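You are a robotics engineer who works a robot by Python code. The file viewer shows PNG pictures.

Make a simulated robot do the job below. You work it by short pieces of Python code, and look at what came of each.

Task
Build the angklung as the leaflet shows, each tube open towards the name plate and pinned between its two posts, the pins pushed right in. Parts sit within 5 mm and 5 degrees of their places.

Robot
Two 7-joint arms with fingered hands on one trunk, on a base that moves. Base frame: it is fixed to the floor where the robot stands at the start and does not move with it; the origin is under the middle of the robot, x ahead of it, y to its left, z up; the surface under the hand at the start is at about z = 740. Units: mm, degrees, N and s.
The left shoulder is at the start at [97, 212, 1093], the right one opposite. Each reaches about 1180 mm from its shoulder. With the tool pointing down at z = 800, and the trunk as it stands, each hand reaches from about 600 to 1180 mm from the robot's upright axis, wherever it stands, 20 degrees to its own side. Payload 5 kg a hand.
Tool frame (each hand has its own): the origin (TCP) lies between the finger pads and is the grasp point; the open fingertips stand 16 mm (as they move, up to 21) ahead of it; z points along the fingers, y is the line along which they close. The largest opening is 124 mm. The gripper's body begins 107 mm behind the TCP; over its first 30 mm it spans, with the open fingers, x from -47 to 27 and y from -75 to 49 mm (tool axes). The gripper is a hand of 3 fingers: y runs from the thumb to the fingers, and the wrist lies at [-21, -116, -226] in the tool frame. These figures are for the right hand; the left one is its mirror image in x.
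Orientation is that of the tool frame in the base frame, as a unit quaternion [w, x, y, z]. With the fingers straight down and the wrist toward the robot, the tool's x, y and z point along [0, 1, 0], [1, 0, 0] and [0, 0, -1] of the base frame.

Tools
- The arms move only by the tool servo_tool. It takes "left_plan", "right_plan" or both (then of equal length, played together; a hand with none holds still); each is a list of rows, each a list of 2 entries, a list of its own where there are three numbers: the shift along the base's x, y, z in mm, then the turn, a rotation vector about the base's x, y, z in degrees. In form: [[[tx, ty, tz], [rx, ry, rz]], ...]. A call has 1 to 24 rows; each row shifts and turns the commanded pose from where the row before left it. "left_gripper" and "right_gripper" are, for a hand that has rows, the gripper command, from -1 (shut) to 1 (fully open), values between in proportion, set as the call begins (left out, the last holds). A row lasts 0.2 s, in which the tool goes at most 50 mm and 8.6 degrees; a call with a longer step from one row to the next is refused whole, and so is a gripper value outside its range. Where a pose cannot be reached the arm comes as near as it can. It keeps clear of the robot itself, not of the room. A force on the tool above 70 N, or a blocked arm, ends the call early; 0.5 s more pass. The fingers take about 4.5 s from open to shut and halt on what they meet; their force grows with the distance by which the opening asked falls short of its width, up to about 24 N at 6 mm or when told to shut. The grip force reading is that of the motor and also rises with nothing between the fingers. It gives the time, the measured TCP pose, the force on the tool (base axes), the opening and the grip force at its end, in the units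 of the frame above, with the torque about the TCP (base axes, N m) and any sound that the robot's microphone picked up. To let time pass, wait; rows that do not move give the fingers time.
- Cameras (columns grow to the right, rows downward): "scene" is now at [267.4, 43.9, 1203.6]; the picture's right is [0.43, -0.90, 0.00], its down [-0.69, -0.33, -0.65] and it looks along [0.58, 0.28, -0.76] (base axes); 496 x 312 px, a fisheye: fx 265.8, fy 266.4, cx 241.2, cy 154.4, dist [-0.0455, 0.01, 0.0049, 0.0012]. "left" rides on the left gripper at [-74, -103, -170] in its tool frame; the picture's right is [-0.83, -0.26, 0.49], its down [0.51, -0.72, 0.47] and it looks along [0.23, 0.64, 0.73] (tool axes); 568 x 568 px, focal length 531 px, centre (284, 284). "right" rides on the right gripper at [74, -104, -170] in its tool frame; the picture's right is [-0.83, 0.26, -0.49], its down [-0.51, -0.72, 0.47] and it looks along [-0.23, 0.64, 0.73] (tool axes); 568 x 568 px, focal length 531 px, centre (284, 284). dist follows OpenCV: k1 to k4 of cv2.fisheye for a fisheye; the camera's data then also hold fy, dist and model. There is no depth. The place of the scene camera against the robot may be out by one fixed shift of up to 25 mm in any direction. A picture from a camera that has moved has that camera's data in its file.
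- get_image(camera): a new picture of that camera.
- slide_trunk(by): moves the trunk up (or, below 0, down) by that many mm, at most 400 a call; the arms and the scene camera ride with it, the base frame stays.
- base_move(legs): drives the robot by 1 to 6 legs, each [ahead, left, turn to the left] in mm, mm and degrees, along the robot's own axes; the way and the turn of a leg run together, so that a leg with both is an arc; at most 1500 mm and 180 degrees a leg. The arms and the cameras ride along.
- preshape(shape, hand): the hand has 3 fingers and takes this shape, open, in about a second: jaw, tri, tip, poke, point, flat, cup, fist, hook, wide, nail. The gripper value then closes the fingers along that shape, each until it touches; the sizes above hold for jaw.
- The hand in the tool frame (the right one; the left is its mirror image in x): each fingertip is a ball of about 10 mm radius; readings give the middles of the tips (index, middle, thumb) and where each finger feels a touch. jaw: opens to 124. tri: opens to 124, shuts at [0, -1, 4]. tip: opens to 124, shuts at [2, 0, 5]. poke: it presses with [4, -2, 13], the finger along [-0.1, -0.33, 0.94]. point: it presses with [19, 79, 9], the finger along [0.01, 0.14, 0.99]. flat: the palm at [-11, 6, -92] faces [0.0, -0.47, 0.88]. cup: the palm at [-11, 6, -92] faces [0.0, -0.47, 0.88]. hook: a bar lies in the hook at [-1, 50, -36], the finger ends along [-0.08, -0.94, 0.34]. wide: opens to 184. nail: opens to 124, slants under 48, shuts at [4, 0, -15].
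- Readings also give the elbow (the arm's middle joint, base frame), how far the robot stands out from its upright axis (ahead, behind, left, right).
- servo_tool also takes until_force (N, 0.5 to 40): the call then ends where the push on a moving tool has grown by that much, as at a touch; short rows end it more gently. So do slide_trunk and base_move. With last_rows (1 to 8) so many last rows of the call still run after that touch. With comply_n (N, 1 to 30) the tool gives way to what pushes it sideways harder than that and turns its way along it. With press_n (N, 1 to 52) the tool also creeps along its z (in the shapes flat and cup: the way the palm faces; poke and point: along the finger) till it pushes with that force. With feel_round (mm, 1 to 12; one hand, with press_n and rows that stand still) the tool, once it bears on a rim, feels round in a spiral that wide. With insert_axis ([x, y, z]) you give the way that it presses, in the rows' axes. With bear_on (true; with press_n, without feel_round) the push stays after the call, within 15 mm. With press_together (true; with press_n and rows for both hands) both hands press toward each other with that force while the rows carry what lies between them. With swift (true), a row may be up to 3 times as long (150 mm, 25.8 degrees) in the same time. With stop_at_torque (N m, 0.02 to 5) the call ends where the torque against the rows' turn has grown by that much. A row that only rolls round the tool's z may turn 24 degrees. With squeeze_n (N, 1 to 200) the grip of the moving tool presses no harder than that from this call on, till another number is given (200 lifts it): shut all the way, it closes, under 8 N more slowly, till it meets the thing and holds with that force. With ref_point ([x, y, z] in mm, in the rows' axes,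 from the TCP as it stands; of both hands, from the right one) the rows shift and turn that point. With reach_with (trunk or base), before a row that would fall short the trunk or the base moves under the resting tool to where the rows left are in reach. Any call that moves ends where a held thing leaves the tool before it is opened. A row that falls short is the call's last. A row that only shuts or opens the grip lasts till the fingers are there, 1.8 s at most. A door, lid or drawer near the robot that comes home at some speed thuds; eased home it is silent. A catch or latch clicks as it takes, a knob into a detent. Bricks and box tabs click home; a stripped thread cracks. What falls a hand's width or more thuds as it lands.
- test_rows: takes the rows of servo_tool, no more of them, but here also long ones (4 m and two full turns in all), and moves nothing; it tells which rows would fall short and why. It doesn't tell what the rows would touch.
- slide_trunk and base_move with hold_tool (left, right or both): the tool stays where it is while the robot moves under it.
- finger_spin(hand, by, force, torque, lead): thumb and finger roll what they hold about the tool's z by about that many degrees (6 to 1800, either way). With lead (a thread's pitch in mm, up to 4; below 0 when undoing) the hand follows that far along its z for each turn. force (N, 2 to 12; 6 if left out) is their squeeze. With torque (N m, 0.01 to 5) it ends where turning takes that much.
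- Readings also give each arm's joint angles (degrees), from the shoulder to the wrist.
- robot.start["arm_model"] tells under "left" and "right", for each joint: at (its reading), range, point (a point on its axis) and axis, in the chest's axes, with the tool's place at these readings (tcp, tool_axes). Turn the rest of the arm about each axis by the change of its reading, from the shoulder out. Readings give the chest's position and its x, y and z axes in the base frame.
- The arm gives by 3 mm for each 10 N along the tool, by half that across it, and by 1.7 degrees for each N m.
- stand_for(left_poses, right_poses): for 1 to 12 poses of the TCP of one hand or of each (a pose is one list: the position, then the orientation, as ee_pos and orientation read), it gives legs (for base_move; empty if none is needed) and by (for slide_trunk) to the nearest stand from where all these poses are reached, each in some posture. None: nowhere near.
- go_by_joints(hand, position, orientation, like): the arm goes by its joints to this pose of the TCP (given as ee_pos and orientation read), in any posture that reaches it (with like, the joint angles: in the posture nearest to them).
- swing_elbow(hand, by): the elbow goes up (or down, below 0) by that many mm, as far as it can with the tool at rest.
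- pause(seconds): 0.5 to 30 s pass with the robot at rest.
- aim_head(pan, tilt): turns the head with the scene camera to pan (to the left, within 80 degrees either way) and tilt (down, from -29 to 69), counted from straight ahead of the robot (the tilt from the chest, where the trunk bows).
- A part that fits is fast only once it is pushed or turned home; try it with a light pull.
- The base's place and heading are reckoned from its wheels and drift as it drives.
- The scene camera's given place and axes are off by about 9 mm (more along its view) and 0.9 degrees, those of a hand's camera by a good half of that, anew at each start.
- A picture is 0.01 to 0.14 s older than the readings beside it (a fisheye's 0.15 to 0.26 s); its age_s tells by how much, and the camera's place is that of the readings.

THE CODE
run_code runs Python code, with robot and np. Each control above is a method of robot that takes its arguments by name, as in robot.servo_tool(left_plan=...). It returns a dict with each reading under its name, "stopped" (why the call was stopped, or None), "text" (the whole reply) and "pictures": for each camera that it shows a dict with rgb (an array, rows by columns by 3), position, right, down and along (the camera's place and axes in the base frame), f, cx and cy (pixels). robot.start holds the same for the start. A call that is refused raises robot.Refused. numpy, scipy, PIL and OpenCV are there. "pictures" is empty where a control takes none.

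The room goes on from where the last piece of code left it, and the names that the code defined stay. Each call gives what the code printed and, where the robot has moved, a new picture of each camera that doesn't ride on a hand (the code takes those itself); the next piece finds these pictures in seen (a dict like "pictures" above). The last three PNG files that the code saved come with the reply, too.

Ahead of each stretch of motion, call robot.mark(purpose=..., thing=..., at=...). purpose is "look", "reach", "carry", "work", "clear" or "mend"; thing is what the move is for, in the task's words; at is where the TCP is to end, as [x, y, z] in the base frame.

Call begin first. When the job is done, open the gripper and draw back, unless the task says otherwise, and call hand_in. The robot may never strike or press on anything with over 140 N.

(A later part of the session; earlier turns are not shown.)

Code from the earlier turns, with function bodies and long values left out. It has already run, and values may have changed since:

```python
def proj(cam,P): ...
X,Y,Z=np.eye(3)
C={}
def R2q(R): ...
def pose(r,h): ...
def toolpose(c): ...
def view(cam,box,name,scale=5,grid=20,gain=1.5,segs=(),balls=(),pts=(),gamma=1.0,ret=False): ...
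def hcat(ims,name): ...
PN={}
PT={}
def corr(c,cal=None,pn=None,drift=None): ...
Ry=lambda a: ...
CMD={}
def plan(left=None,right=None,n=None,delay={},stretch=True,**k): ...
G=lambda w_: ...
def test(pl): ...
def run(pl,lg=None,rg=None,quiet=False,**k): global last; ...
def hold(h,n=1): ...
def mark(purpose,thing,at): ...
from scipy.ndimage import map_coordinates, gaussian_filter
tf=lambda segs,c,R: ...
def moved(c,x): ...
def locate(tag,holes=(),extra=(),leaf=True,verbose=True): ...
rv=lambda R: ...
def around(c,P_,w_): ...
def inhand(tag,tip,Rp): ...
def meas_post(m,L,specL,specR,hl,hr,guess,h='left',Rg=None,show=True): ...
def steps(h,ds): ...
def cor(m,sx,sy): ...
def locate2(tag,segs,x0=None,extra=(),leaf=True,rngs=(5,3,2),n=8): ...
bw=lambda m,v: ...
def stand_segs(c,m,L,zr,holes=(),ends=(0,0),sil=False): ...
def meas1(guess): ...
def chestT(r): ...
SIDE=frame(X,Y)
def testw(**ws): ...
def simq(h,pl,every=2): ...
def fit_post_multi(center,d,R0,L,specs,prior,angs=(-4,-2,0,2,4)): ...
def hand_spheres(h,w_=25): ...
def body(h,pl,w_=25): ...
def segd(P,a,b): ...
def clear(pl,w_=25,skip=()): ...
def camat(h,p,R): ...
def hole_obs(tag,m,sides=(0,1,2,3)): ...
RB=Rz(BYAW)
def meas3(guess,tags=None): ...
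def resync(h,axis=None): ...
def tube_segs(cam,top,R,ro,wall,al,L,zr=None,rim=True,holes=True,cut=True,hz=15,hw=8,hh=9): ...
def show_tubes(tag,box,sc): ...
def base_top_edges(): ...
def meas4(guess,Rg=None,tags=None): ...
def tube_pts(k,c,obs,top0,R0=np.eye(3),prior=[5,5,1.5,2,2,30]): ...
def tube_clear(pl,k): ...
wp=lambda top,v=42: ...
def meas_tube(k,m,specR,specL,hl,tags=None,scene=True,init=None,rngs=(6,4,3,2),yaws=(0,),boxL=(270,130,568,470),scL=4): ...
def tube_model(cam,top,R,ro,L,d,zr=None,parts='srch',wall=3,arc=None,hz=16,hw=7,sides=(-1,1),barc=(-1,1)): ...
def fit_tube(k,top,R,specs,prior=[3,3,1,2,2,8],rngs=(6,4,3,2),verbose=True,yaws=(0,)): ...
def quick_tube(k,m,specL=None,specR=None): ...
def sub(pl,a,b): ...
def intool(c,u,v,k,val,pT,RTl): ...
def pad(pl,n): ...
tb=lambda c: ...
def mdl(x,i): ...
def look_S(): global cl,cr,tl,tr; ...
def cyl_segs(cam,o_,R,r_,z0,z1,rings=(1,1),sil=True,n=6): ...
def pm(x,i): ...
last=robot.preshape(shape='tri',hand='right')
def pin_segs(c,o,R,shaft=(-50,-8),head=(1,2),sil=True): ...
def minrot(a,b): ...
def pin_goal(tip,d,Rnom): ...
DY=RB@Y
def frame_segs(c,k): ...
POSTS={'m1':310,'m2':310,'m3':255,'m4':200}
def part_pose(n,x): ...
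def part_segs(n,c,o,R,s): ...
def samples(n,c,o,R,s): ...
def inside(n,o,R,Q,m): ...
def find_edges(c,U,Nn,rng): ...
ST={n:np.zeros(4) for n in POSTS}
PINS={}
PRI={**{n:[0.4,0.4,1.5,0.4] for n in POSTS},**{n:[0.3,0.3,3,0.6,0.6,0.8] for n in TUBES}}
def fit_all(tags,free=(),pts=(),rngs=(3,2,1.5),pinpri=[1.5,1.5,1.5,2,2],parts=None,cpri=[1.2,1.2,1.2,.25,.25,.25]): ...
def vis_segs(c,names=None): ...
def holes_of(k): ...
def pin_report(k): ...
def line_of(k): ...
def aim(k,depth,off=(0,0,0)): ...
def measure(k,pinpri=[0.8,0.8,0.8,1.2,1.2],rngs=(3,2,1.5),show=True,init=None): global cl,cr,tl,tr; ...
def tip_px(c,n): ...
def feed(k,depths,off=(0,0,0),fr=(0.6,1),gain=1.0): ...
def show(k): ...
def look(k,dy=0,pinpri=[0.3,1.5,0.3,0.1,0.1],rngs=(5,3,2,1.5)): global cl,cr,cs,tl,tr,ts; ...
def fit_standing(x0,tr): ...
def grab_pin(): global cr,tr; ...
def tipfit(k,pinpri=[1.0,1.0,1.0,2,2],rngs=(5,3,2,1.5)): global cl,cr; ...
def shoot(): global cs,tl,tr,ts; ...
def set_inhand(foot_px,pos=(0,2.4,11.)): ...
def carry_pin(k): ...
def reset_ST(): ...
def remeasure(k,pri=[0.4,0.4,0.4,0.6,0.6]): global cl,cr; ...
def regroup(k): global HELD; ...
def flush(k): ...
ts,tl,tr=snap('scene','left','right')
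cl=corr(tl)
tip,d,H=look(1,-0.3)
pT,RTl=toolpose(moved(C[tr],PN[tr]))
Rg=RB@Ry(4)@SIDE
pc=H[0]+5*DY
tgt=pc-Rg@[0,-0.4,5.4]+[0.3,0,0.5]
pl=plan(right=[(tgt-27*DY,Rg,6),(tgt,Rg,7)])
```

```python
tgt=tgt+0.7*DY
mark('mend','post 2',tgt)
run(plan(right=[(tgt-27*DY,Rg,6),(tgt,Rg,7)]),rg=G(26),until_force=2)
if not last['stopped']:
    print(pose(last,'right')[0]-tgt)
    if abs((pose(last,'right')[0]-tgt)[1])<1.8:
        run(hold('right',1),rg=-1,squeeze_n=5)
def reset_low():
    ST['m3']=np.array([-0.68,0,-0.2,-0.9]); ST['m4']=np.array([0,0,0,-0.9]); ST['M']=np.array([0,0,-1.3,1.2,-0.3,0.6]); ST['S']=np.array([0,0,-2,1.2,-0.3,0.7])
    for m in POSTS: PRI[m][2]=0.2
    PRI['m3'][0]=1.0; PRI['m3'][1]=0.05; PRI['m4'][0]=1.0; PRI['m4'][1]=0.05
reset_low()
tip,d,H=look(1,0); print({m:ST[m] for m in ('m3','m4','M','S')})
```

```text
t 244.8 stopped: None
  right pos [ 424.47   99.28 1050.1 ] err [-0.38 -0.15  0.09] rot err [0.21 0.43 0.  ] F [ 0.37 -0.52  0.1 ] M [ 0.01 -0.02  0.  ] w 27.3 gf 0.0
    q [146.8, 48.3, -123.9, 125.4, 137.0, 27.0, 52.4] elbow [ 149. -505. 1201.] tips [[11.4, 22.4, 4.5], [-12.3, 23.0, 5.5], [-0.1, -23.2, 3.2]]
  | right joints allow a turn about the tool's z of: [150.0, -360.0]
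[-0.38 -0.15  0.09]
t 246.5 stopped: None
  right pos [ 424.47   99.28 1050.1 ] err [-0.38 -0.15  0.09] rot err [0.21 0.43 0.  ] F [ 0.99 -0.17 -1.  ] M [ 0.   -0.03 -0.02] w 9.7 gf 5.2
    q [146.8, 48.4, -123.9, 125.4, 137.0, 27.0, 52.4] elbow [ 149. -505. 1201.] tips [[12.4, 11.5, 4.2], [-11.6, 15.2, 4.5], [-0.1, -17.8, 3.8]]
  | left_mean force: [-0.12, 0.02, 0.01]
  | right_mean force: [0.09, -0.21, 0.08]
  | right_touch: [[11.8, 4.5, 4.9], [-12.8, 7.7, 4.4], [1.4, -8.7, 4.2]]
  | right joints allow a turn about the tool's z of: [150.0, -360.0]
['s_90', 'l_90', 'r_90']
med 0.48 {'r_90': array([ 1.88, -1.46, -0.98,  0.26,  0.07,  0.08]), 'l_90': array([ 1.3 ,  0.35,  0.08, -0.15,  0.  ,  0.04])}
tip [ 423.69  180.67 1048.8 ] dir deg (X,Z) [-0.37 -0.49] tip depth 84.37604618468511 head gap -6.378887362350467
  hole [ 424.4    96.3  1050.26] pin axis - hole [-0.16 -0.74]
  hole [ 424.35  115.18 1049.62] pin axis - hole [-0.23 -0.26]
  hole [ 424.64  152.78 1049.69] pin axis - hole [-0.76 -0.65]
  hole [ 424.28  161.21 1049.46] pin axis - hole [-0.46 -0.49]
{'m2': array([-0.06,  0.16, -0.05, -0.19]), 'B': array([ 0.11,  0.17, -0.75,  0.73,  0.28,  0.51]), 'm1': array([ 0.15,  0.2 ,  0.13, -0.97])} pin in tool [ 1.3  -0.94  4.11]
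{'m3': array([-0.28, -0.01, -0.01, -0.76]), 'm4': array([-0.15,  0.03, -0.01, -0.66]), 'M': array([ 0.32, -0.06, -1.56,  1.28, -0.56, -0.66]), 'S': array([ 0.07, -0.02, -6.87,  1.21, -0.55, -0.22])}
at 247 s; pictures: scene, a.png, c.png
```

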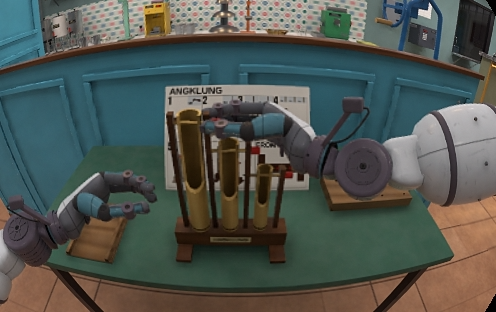

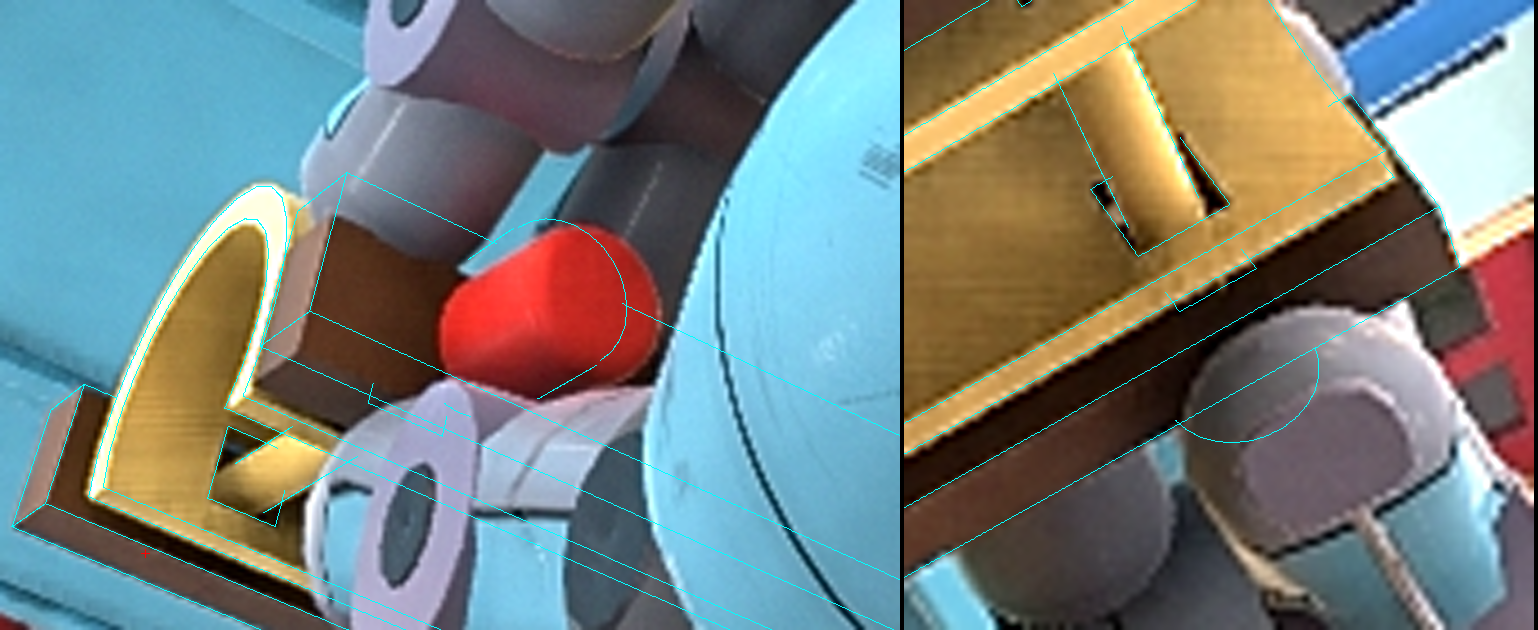

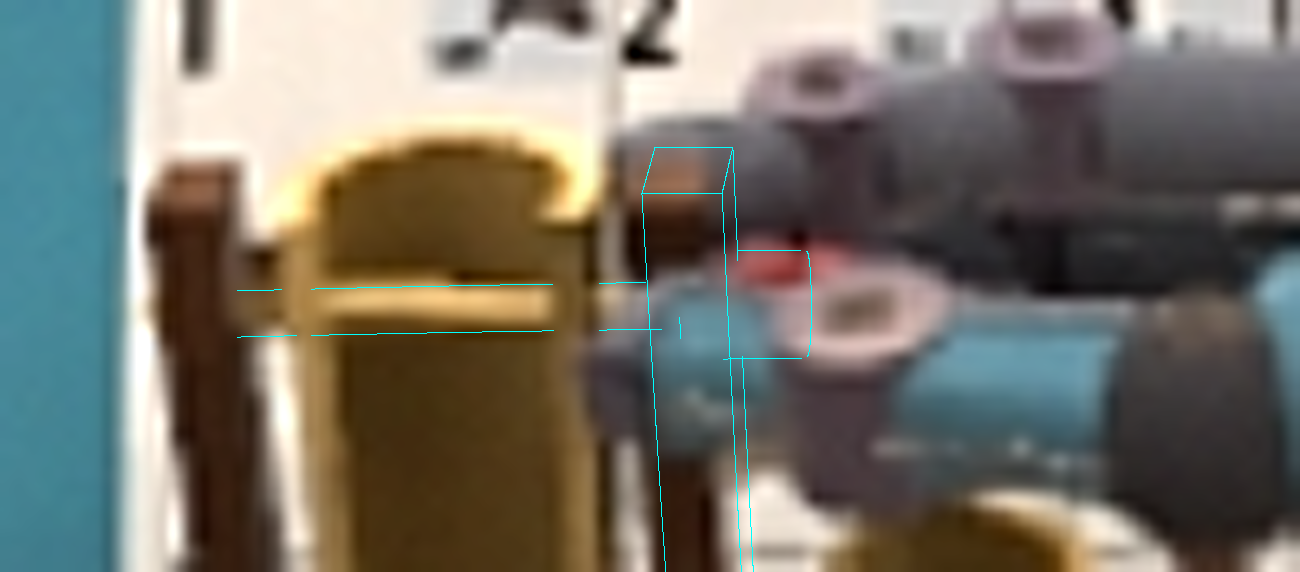

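```python
reset_low(); ST['m2']=np.array([-0.7,-0.4,0,-0.9]); PRI['m2'][:2]=[0.8,0.8]
PINS['pin1']=(np.array([422.3,97,1049.3]),minrot(-Z,[0.02,1,-0.003]))
locate(tr,[],verbose=False)
fit_all([tr,tl],pinpri=[0.6,0.8,0.3,0.3,0.3],rngs=(4,3,2,1.5),parts=['m1','m2','B','pin1']); cr,cl=corr(tr),corr(tl)
tip,d,H=show(1)
view(cl,(400,160,520,260),'b.png',8,0,1.8,segs=vis_segs(cl,['m1']),pts=[tip])
```

```text
med 0.31 {'r_90': array([ 0.55, -0.1 ,  0.03, -0.02,  0.04, -0.05]), 'l_90': array([ 0.37, -0.03,  0.63,  0.02, -0.05,  0.1 ])}
tip [ 423.64  175.29 1048.86] dir deg (X,Z) [ 1.11 -0.34] tip depth 75.37063851500844 head gap 2.6039360526708406
  hole [ 421.32   99.9  1049.5 ] pin axis - hole [ 0.87 -0.19]
  hole [ 423.38  115.35 1049.74] pin axis - hole [-0.9  -0.52]
  hole [ 423.59  152.95 1049.75] pin axis - hole [-0.38 -0.75]
  hole [ 423.28  161.23 1049.51] pin axis - hole [ 0.09 -0.56]
{'m2': array([-0.82, -0.49, -0.06, -0.98]), 'B': array([ 0.02, -0.07, -0.62,  0.82,  0.33,  0.29]), 'm1': array([ 0.15, -0.  ,  0.12, -0.92])} pin in tool [ 0.9  -2.1  -2.02]
at 247 s; pictures: a.png, c.png, b.png
```

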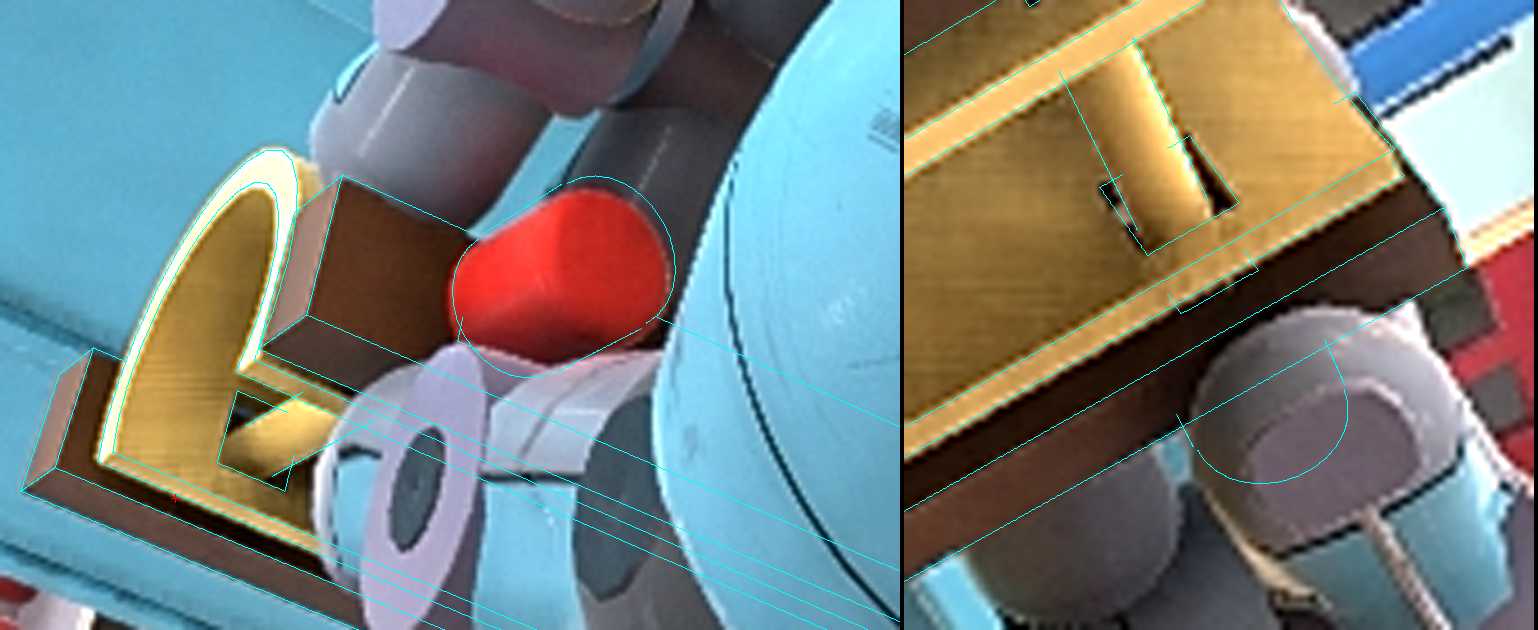

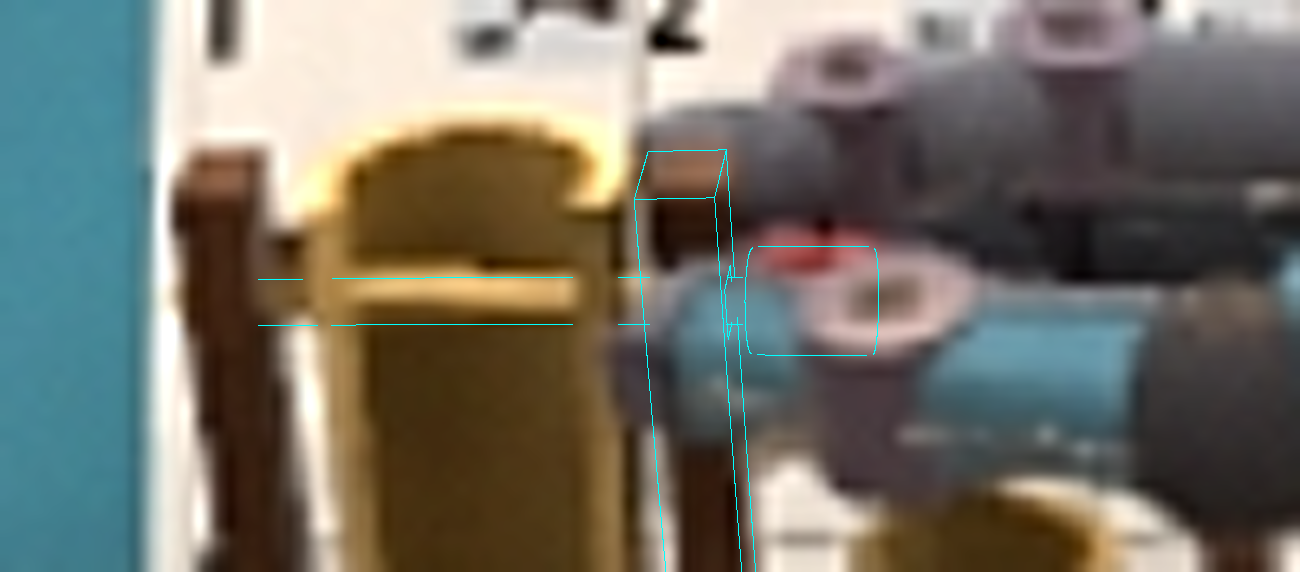

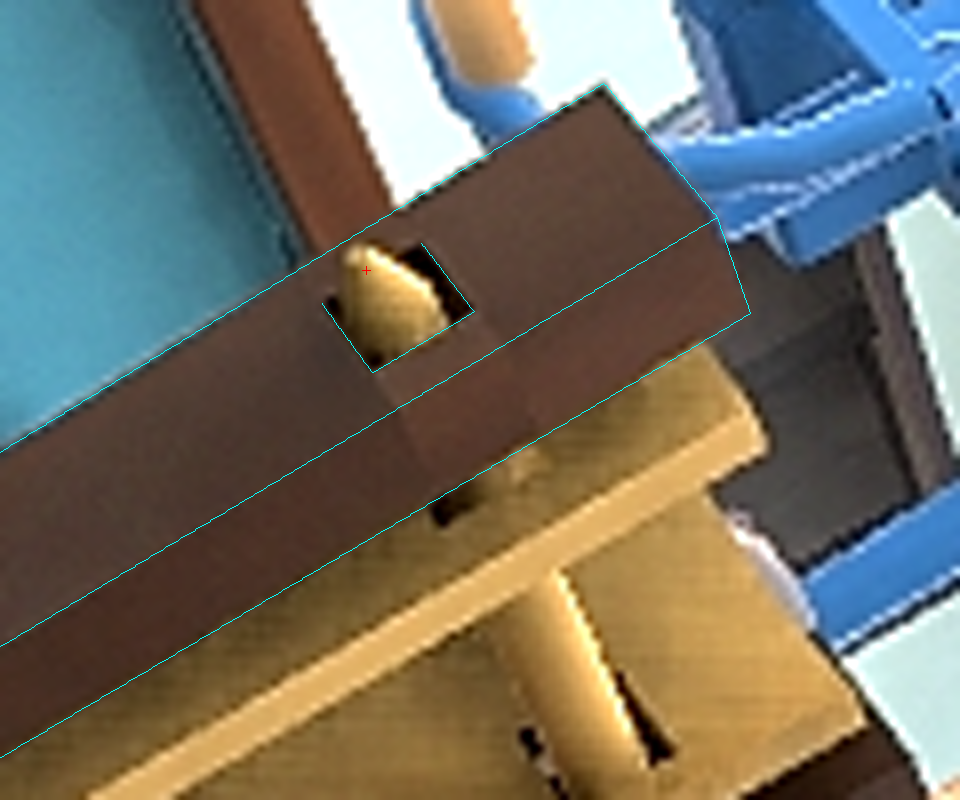

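```python
run(steps('right',[DY*-1.3,DY*-1.6,DY*-1.0,[0,0,0],[1.0,0,0],[1.0,0,0],[0,0,0]]))
def look1(m2,pin):
    global cr,cl
    shoot(); ST['m2']=np.array(m2,float); PINS['pin1']=(np.array(pin,float),minrot(-Z,DY))
    fit_all([tr,tl],pinpri=[0.4,2,0.3,0.3,0.3],rngs=(5,3,2,1.5),parts=['m1','m2','B','pin1']); cr,cl=corr(tr),corr(tl)
    tip,d,H=show(1)
    view(cl,(400,160,520,260),'b.png',8,0,1.8,segs=vis_segs(cl,['m1']),pts=[tip]); return tip,d,H
tip,d,H=look1([-0.1,0,0,-0.9],[423.6,95.3,1049.2])
```

```text
t 248.0 stopped: None
  right pos [ 426.5    96.12 1048.4 ] err [-0.37  0.59 -1.61] rot err [0.21 0.43 0.  ] F [-0.4  -0.31  0.  ] M [0.03 0.   0.  ] w 9.2 gf 4.5
    q [146.5, 48.7, -123.6, 125.1, 136.5, 26.5, 52.7] elbow [ 147. -507. 1197.] tips [[12.4, 11.5, 4.2], [-12.0, 13.6, 4.9], [-0.1, -17.8, 3.8]]
  | right_touch: [[12.4, 4.0, 4.5], [-13.1, 5.6, 5.8], [1.2, -9.6, 3.6]]
  | right joints allow a turn about the tool's z of: [150.0, -360.0]
['s_91', 'l_91', 'r_91']
med 0.33 {'r_91': array([ 0.07, -0.64, -0.79, -0.  ,  0.21, -0.03]), 'l_91': array([ 0.98,  0.5 ,  0.81, -0.04,  0.01,  0.04])}
tip [ 423.28  167.33 1049.46] dir deg (X,Z) [-0.19  0.21] tip depth 69.70458472820847 head gap 8.294697835551283
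  hole [ 423.21   97.62 1049.75] pin axis - hole [ 0.3  -0.54]
  hole [ 423.74  115.63 1049.93] pin axis - hole [-0.29 -0.65]
  hole [ 424.16  153.23 1049.94] pin axis - hole [-0.83 -0.52]
  hole [ 423.6   161.41 1049.72] pin axis - hole [-0.3  -0.28]
{'m2': array([-0.34, -0.1 ,  0.05, -0.72]), 'B': array([ 0.02,  0.01, -0.95,  1.01,  0.47,  0.56]), 'm1': array([ 0.11,  0.06,  0.06, -0.71])} pin in tool [ 0.41 -2.8  -7.31]
at 248 s; pictures: scene, a.png, c.png, b.png
```

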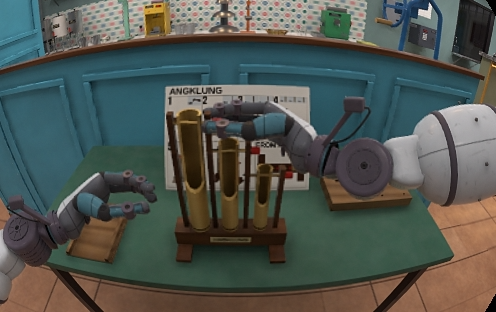

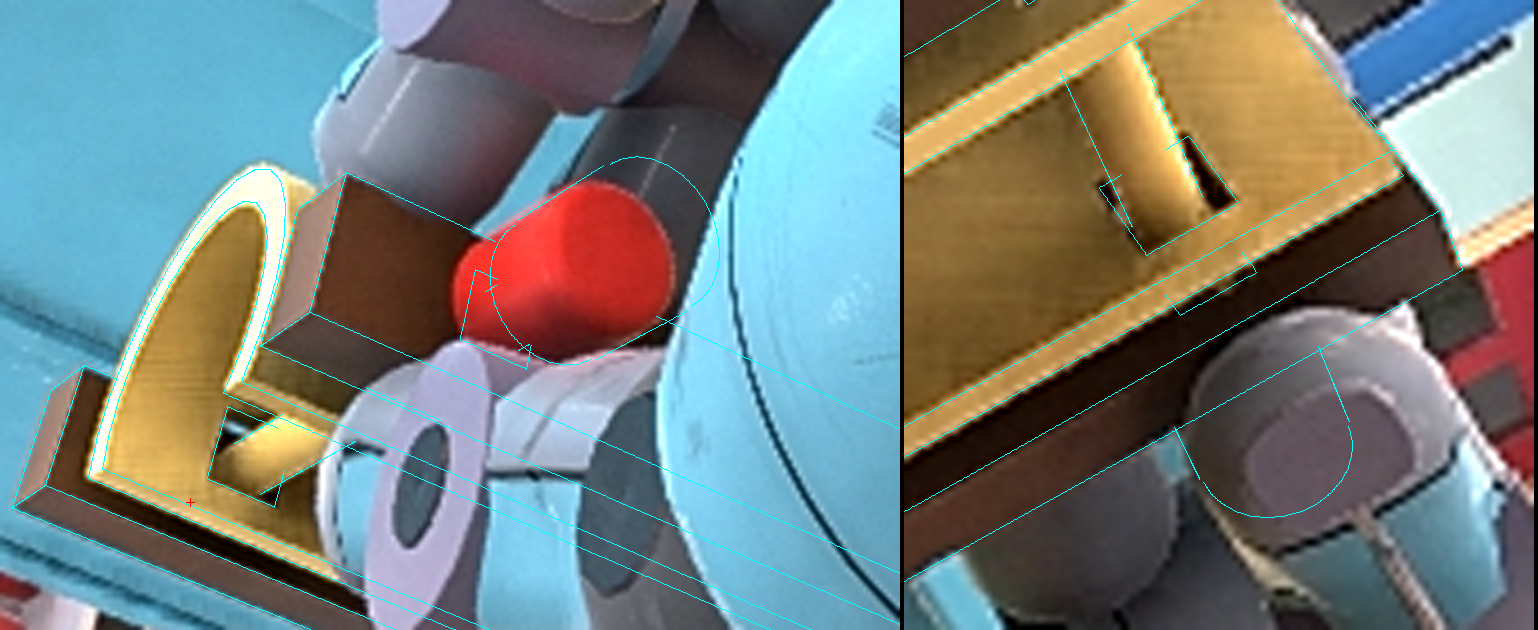

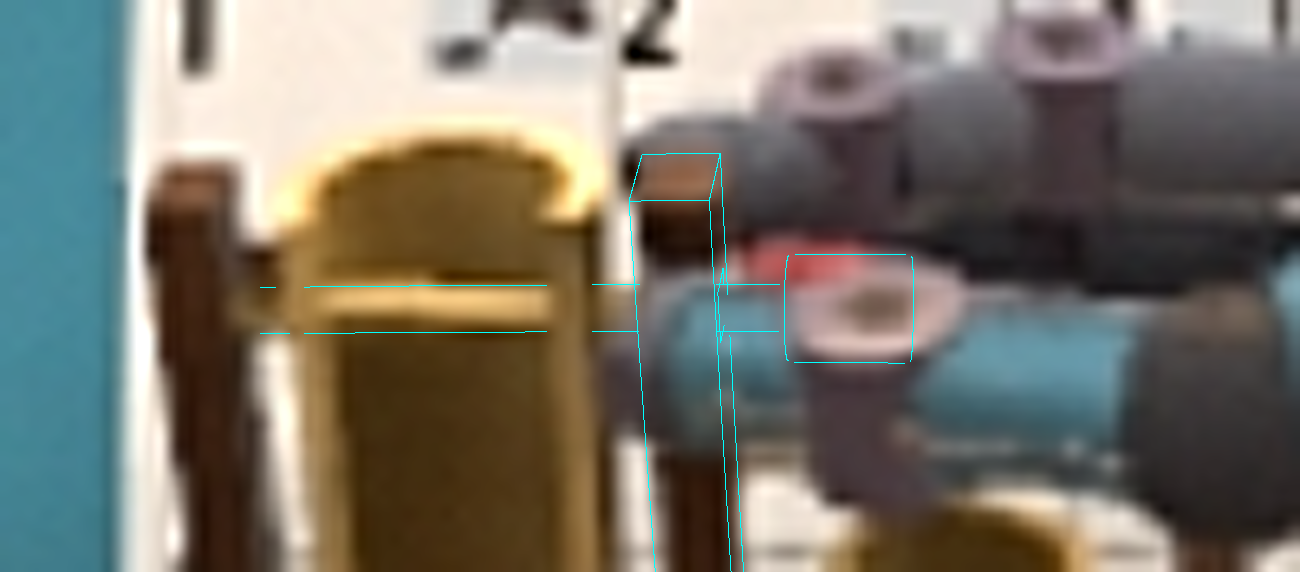

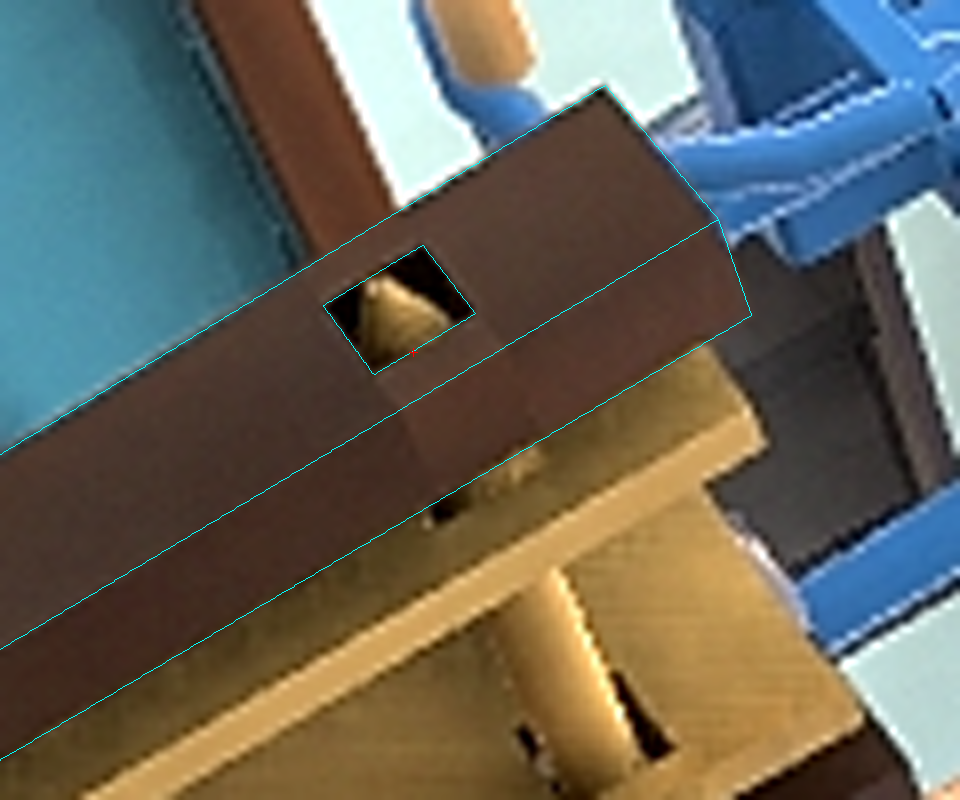

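```python
def head_gap(k,c,show_=True):
    # slide the head along the holes' line till its outline matches the red blob
    H=holes_of(k); dl=(H[3]-H[0])/np.linalg.norm(H[3]-H[0]); Rq=minrot(-Z,dl); im=np.asarray(c['rgb']).astype(np.float32)
    red=np.clip((im[...,0]-2.0*np.maximum(im[...,1],im[...,2]))/25,0,1); best=[]
    for g in np.arange(-3,10,0.25):
        o=H[0]-[0,0,0.4]-g*dl; S_=np.array(tf(np.array(cyl_segs(c,o,Rq,6.6,0.2,15.7,rings=(1,2),sil=False,n=14)),o,Rq)); U=proj(c,S_.mean(1)); cc=np.r_[[proj(c,o)]*14,[proj(c,o-15.7*dl)]*14]; N_=(U-cc)/np.linalg.norm(U-cc,axis=1)[:,None]
        v=lambda P:map_coordinates(red,P.T[::-1],order=1)
        best.append(((v(U-1.2*N_)-v(U+1.2*N_)).sum(),g,o,S_))
    s,g,o,S_=max(best,key=lambda b:b[0]); print('pin',k,'gap',g,'score',round(s,1),'underside',o)
    return g,o,Rq,view(c,around(c,o,45),'',7,0,1.8,segs=S_,ret=True)
g_,o,Rq,im=head_gap(1,cr); hcat([im],'a.png'); PINS['pin1']=(o,Rq)
pT,RTl=toolpose(moved(C[tr],PN[tr])); e=RTl.T@(o-pT); mv=RTl@(e-[0.7,2.4,16.8]); print(e,mv)
if 0.5<g_<4.5:
    mark('work','pin',CMD['right'][0]+mv+[0,1,0])
    run(hold('right',1),rg=G(21),quiet=True)
    run(steps('right',[mv*[a,b,a] for a,b in ((0.05,0.12),(0.15,0.28),(0.35,0.32),(0.3,0.2),(0.15,0.08))]))
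    shoot(); fit_all([tr,tl],pinpri=[0.3,0.3,0.3,0.1,0.1],rngs=(5,3,2,1.5),parts=['m1','m2','B']); cr,cl=corr(tr),corr(tl)
    g_,o,Rq,im=head_gap(1,cr); PINS['pin1']=(o,Rq); show(1); hcat([im],'b.png')
```

```text
pin 1 gap 2.0 score 13.3 underside [ 423.19   95.62 1049.35]
[ 0.55 -3.11 -1.01] [ -5.41 -17.84   0.23]
t 250.7 stopped: None
  right pos [ 420.39   78.2  1048.8 ] err [-1.07  0.51 -1.43] rot err [0.21 0.43 0.  ] F [-0.45 -0.5  -0.3 ] M [-0.02 -0.    0.01] w 19.0 gf 0.0
    q [146.2, 51.7, -123.2, 126.1, 134.8, 24.6, 53.0] elbow [ 132. -523. 1191.] tips [[13.4, 20.5, 4.4], [-11.4, 21.2, 4.9], [0.5, -21.9, 4.2]]
  | right joints allow a turn about the tool's z of: [150.0, -320.0]
['s_92', 'l_92', 'r_92']
med 0.34 {'r_92': array([ 0.12, -0.37, -0.91, -0.1 ,  0.08,  0.06]), 'l_92': array([ 0.62,  0.12,  0.55, -0.03, -0.02,  0.08])}
pin 1 gap 1.0 score 16.0 underside [ 423.77   95.52 1049.16]
tip [ 423.56  173.52 1049.16] dir deg (X,Z) [-0.15  0.  ] tip depth 76.99968781014778 head gap 0.9999959455863292
  hole [ 423.76   96.52 1049.56] pin axis - hole [ 0.  -0.4]
  hole [ 423.82  115.26 1049.7 ] pin axis - hole [-0.11 -0.54]
  hole [ 424.12  152.86 1049.81] pin axis - hole [-0.5  -0.65]
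  hole [ 423.59  161.1  1049.56] pin axis - hole [ 0.  -0.4]
{'m2': array([-0.11,  0.02,  0.03, -0.89]), 'B': array([ 0.17,  0.09, -0.77,  0.83,  0.12,  0.87]), 'm1': array([ 0.18,  0.06,  0.13, -0.86])} pin in tool [ 0.96  3.   17.2 ]
at 251 s; pictures: scene, a.png, c.png, b.png
```

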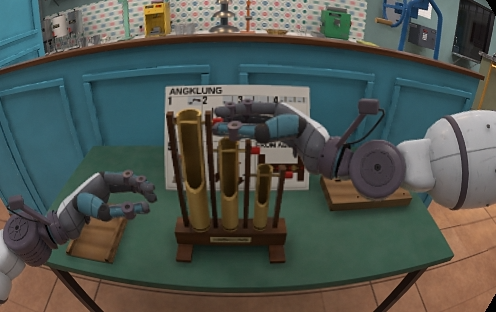

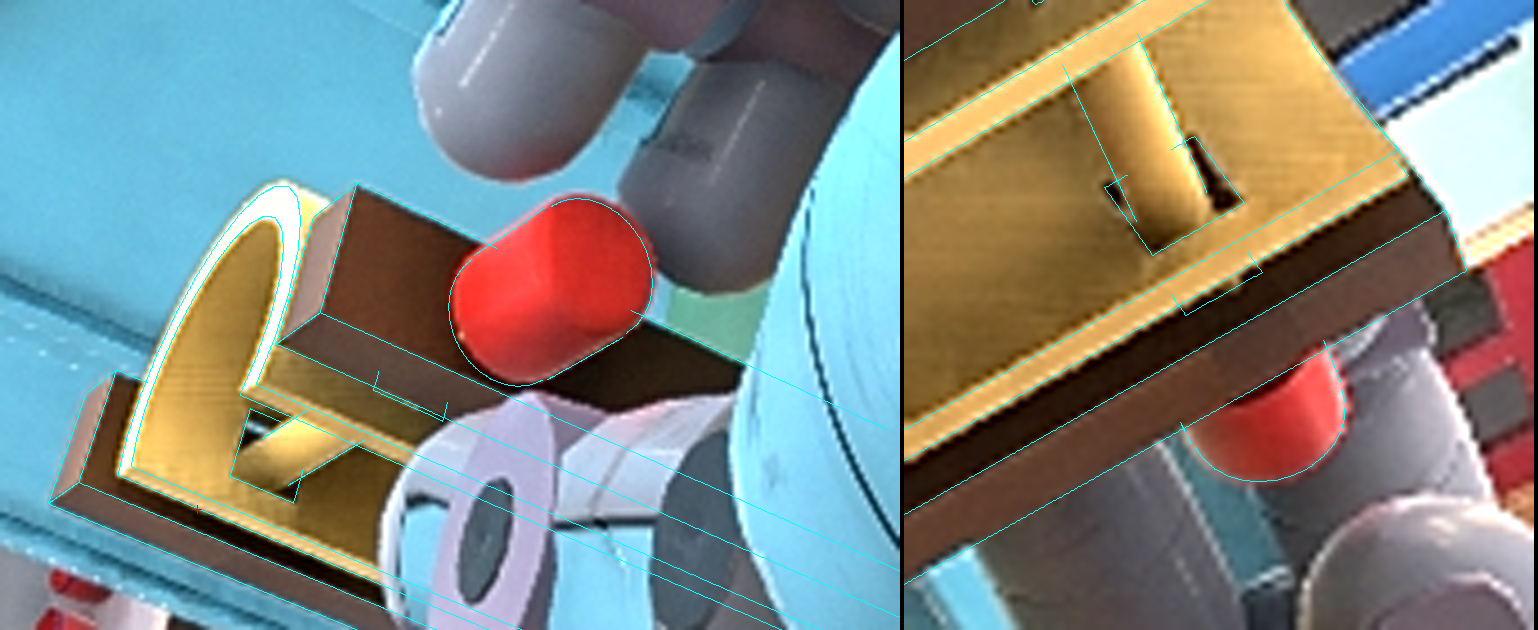

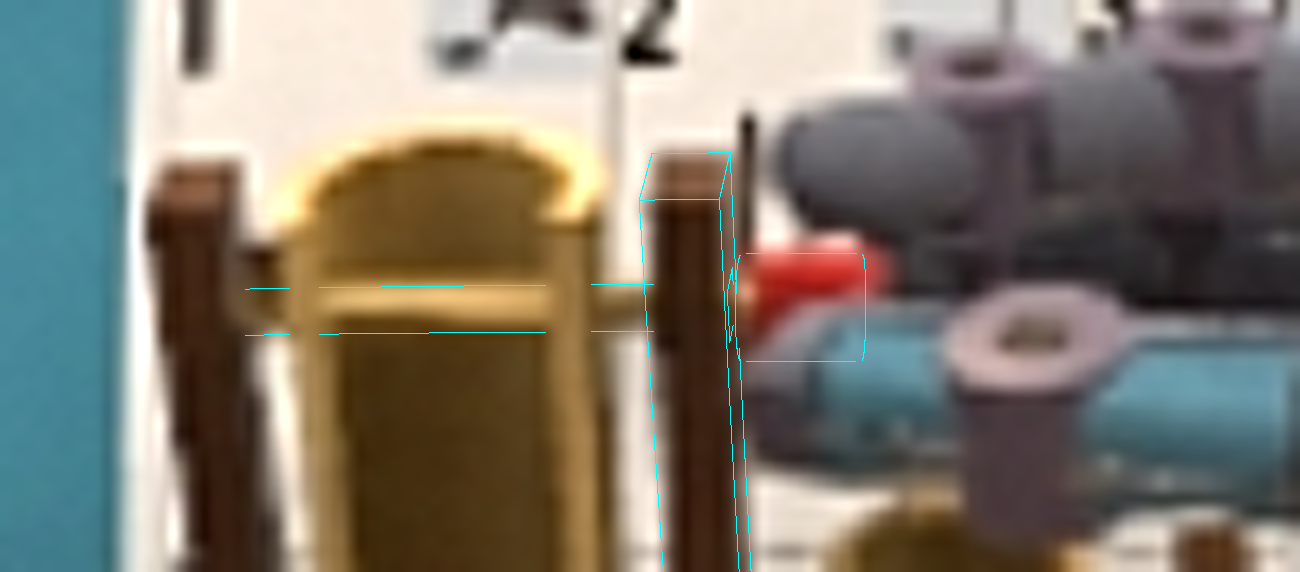

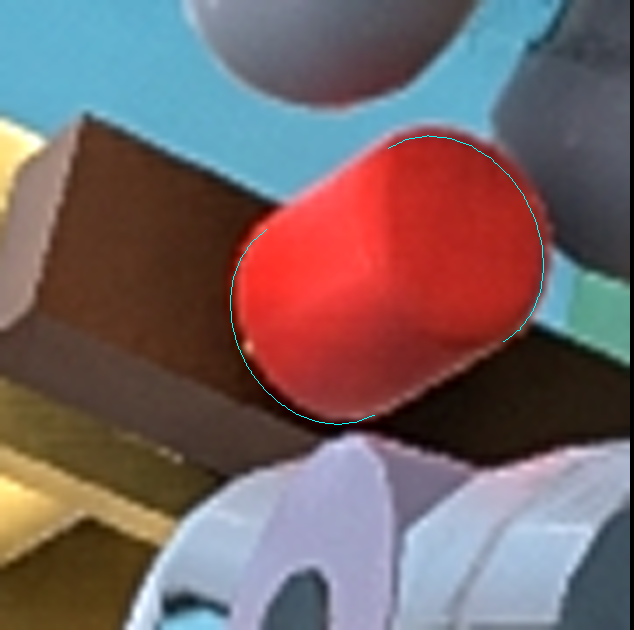

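```python
run(hold('right',1),rg=-1,squeeze_n=6)
run(steps('right',[DY*1.4,DY*1.6+[0,0,-0.2],DY*1.3,DY*0.9,DY*0.6,DY*0.4,DY*0,DY*0]),until_force=2)
if last['stopped']: resync('right',DY)
def look2(m2x):
    global cr,cl
    shoot(); ST['m2']=np.array([m2x,0,0,-0.9]); fit_all([tr,tl],pinpri=[0.3,0.3,0.3,0.1,0.1],rngs=(5,3,2,1.5),parts=['m1','m2','B']); cr,cl=corr(tr),corr(tl)
    g_,o,Rq,im=head_gap(1,cr); PINS['pin1']=(o,Rq); tip,d,H=show(1); hcat([im,view(cl,(410,165,510,255),'',7,0,1.8,segs=vis_segs(cl,['m1']),pts=[tip],ret=True)],'b.png'); return tip,d,H
tip,d,H=look2(-0.85)
```

```text
t 251.9 stopped: None
  right pos [ 420.36   78.1  1049.  ] err [-1.1   0.42 -1.23] rot err [0.21 0.43 0.  ] F [-0.21  0.37  1.4 ] M [ 0.01 -0.   -0.01] w 2.7 gf 4.6
    q [146.2, 51.7, -123.2, 126.1, 134.8, 24.6, 53.0] elbow [ 132. -523. 1191.] tips [[13.1, 8.7, 5.2], [-13.0, 10.9, 4.9], [0.4, -12.8, 2.9]]
  | left_mean force: [0.05, -0.05, -0.13]
  | right_mean force: [0.07, 0.15, 0.14]
  | right_touch: [[5.7, 4.3, 5.3], [-5.8, 6.1, 5.3], [0.5, -4.5, 3.3]]
  | right joints allow a turn about the tool's z of: [150.0, -320.0]
t 253.7 stopped: stopped in row 7 (right hand): the force on the tool changed by as much as was asked; the commanded pose now lies on the row's line, as far along as the tool got
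  right pos [ 421.3    83.34 1050.2 ] err [-0.13 -0.54  0.17] rot err [0.21 0.43 0.  ] F [-0.6  -0.66  0.5 ] M [ 0.04 -0.02 -0.02] w 2.0 gf 4.5
    q [146.3, 51.0, -123.2, 126.0, 135.6, 25.2, 52.6] elbow [ 136. -519. 1195.] tips [[12.1, 9.2, 5.5], [-13.0, 10.9, 4.9], [0.4, -12.8, 2.9]]
  | right_touch: [[5.9, 5.2, 6.2], [-5.7, 6.2, 5.1], [-0.2, -5.6, 3.2]]
  | right joints allow a turn about the tool's z of: [150.0, -320.0]
  | stopped in row 7 (right hand): the force on the tool changed by as much as was asked; the commanded pose now lies on the row's line, as far along as the tool got
['s_93', 'l_93', 'r_93']
med 0.36 {'r_93': array([-3.41, -0.11,  1.4 , -0.38,  0.09, -0.16]), 'l_93': array([1.25, 0.17, 1.96, 0.06, 0.1 , 0.04])}
pin 1 gap -1.0 score 12.0 underside [ 420.55  103.8  1049.32]
tip [ 422.65  181.76 1050.19] dir deg (X,Z) [1.55 0.64] tip depth 78.95332392230972 head gap -0.9994091635735417
  hole [ 420.52  102.8  1049.7 ] pin axis - hole [ 0.  -0.4]
  hole [ 420.48  118.28 1050.02] pin axis - hole [ 0.46 -0.54]
  hole [ 420.38  155.88 1049.95] pin axis - hole [ 1.57 -0.05]
  hole [ 422.09  160.93 1050.36] pin axis - hole [ 0.  -0.4]
{'m2': array([-1.42, -0.66, -0.06, -0.76]), 'B': array([-0.11, -0.56, -0.16,  1.07, -0.56,  2.66]), 'm1': array([ 0.21, -0.25, -0.  , -0.06])} pin in tool [-0.66  2.82 20.44]
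at 254 s; pictures: scene, a.png, c.png, b.png
```

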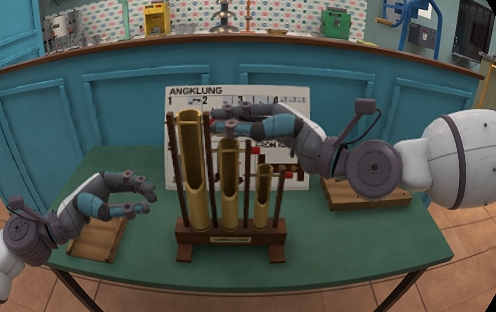

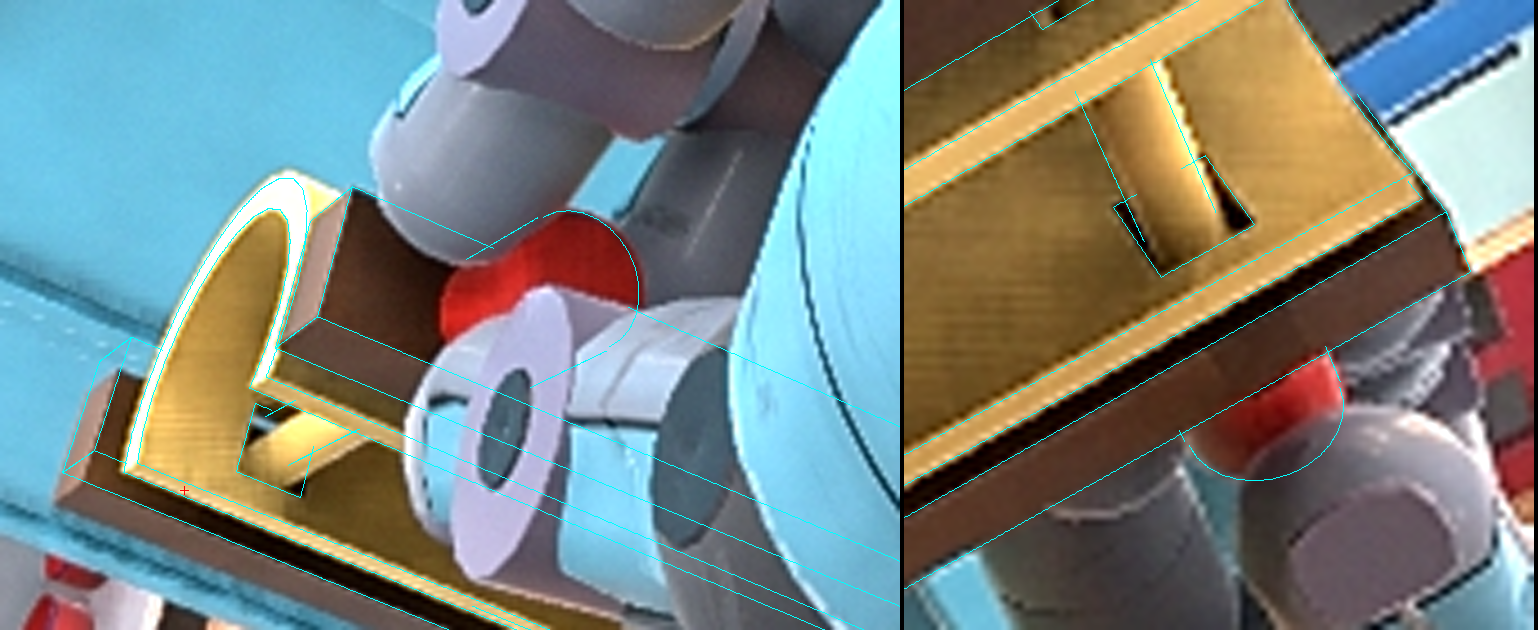

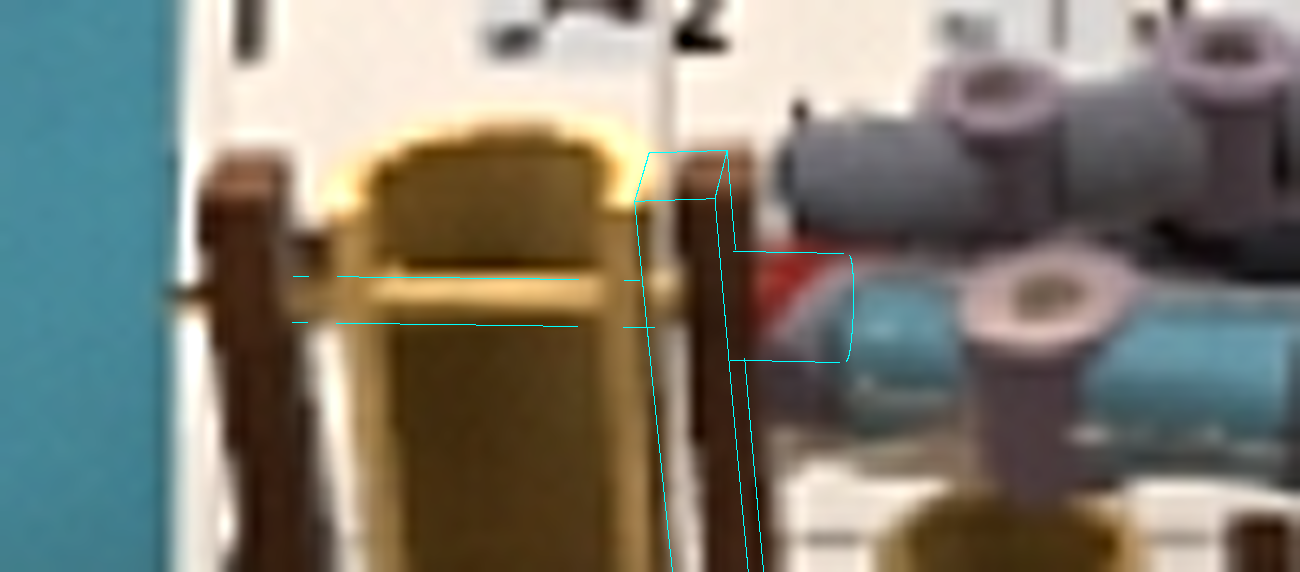

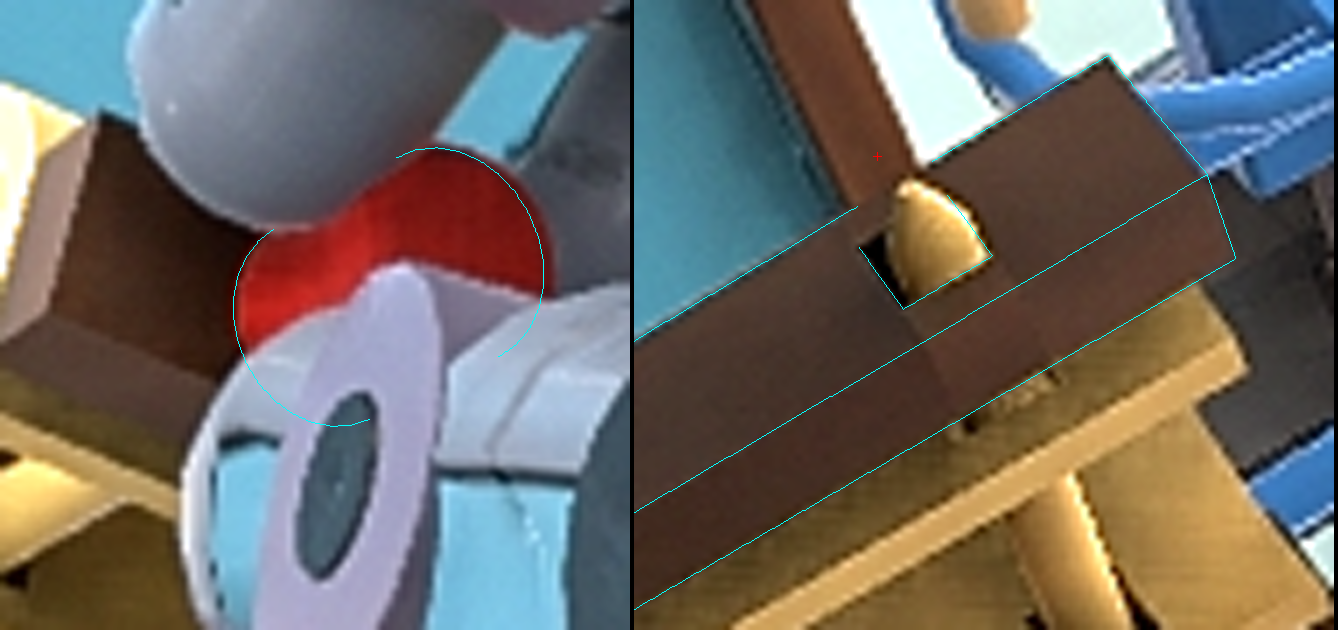

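```python
CMD['right']=(CMD['right'][0]+0.54*DY,CMD['right'][1])
run(steps('right',[DY*-1.2,DY*-1.6,DY*-1.3,DY*-0.7]))
def look2(m2x,new=True):
    global cr,cl
    if new: shoot()
    res=[]; pr0=PN[tr].copy()
    for pr in (pr0,PN['r_92'],np.zeros(6)):
        PN[tr]=pr.copy(); PN[tl]=PN['l_92'].copy()
        ST['m2']=np.array([m2x,0,0,-0.9]); ST['m1']=np.array([0.15,0.05,0.1,-0.86]); ST['B']=np.array([0.1,0.05,-0.7,0.83,0.12,0.8])
        fit_all([tr,tl],pinpri=[0.3,0.3,0.3,0.1,0.1],rngs=(5,3,2,1.5),parts=['m1','m2','B'])
        res.append((np.linalg.norm(PN[tr][:3])+5*abs(ST['m1'][1])+3*abs(ST['B'][1]),PN[tr].copy(),PN[tl].copy(),{m:ST[m].copy() for m in('m1','m2','B')}))
    b=min(res,key=lambda r:r[0]); PN[tr],PN[tl]=b[1],b[2]; ST.update(b[3]); cr,cl=corr(tr),corr(tl)
    g_,o,Rq,im=head_gap(1,cr); PINS['pin1']=(o,Rq); tip,d,H=show(1); hcat([im,view(cl,(410,165,510,255),'',7,0,1.8,segs=vis_segs(cl,['m1']),pts=[tip],ret=True)],'b.png'); return tip,d,H
PINS['pin1']=(np.array([423.7,96,1049.3]),minrot(-Z,DY))
tip,d,H=look2(-0.1)
```

```text
t 254.8 stopped: None
  right pos [ 421.29   78.47 1049.7 ] err [-0.16 -0.62 -0.33] rot err [0.21 0.43 0.  ] F [-0.34 -0.84  0.9 ] M [0.03 0.   0.  ] w 2.4 gf 5.5
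    q [146.2, 51.7, -123.0, 126.1, 135.1, 24.6, 52.8] elbow [ 132. -523. 1193.] tips [[12.1, 9.2, 5.5], [-13.0, 10.9, 4.9], [0.4, -12.8, 2.9]]
  | right_touch: [[5.8, 5.6, 5.5], [-6.0, 6.4, 5.0], [0.2, -4.8, 3.1]]
  | right joints allow a turn about the tool's z of: [150.0, -320.0]
['s_94', 'l_94', 'r_94']
med 0.54 {'r_94': array([-3.39,  1.42,  1.86, -0.47, -0.03, -0.35]), 'l_94': array([ 1.31, -0.3 ,  1.89,  0.08,  0.08,  0.08])}
med 0.47 {'r_94': array([-3.26,  0.99,  1.43, -0.35, -0.03, -0.34]), 'l_94': array([ 1.33, -0.09,  1.89,  0.06,  0.1 ,  0.07])}
med 0.41 {'r_94': array([-2.81,  1.16,  2.24, -0.52,  0.01, -0.28]), 'l_94': array([ 1.48, -0.13,  1.91,  0.08,  0.09,  0.06])}
pin 1 gap -1.0 score 12.5 underside [ 420.54   99.16 1049.19]
tip [ 422.81  177.12 1050.03] dir deg (X,Z) [1.66 0.62] tip depth 78.94821610815988 head gap -0.9993445076982296
  hole [ 420.51   98.16 1049.57] pin axis - hole [ 0.  -0.4]
  hole [ 420.54  117.64 1049.8 ] pin axis - hole [ 0.54 -0.41]
  hole [ 420.52  155.24 1049.75] pin axis - hole [1.65 0.04]
  hole [ 422.28  158.85 1050.23] pin axis - hole [ 0.  -0.4]
{'m2': array([-0.45, -0.66,  0.02, -0.88]), 'B': array([-0.07, -0.56, -0.29,  0.87, -0.45,  2.18]), 'm1': array([ 0.65, -0.21, -0.01, -0.13])} pin in tool [-0.73  2.39 19.59]
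at 255 s; pictures: scene, a.png, c.png, b.png
```

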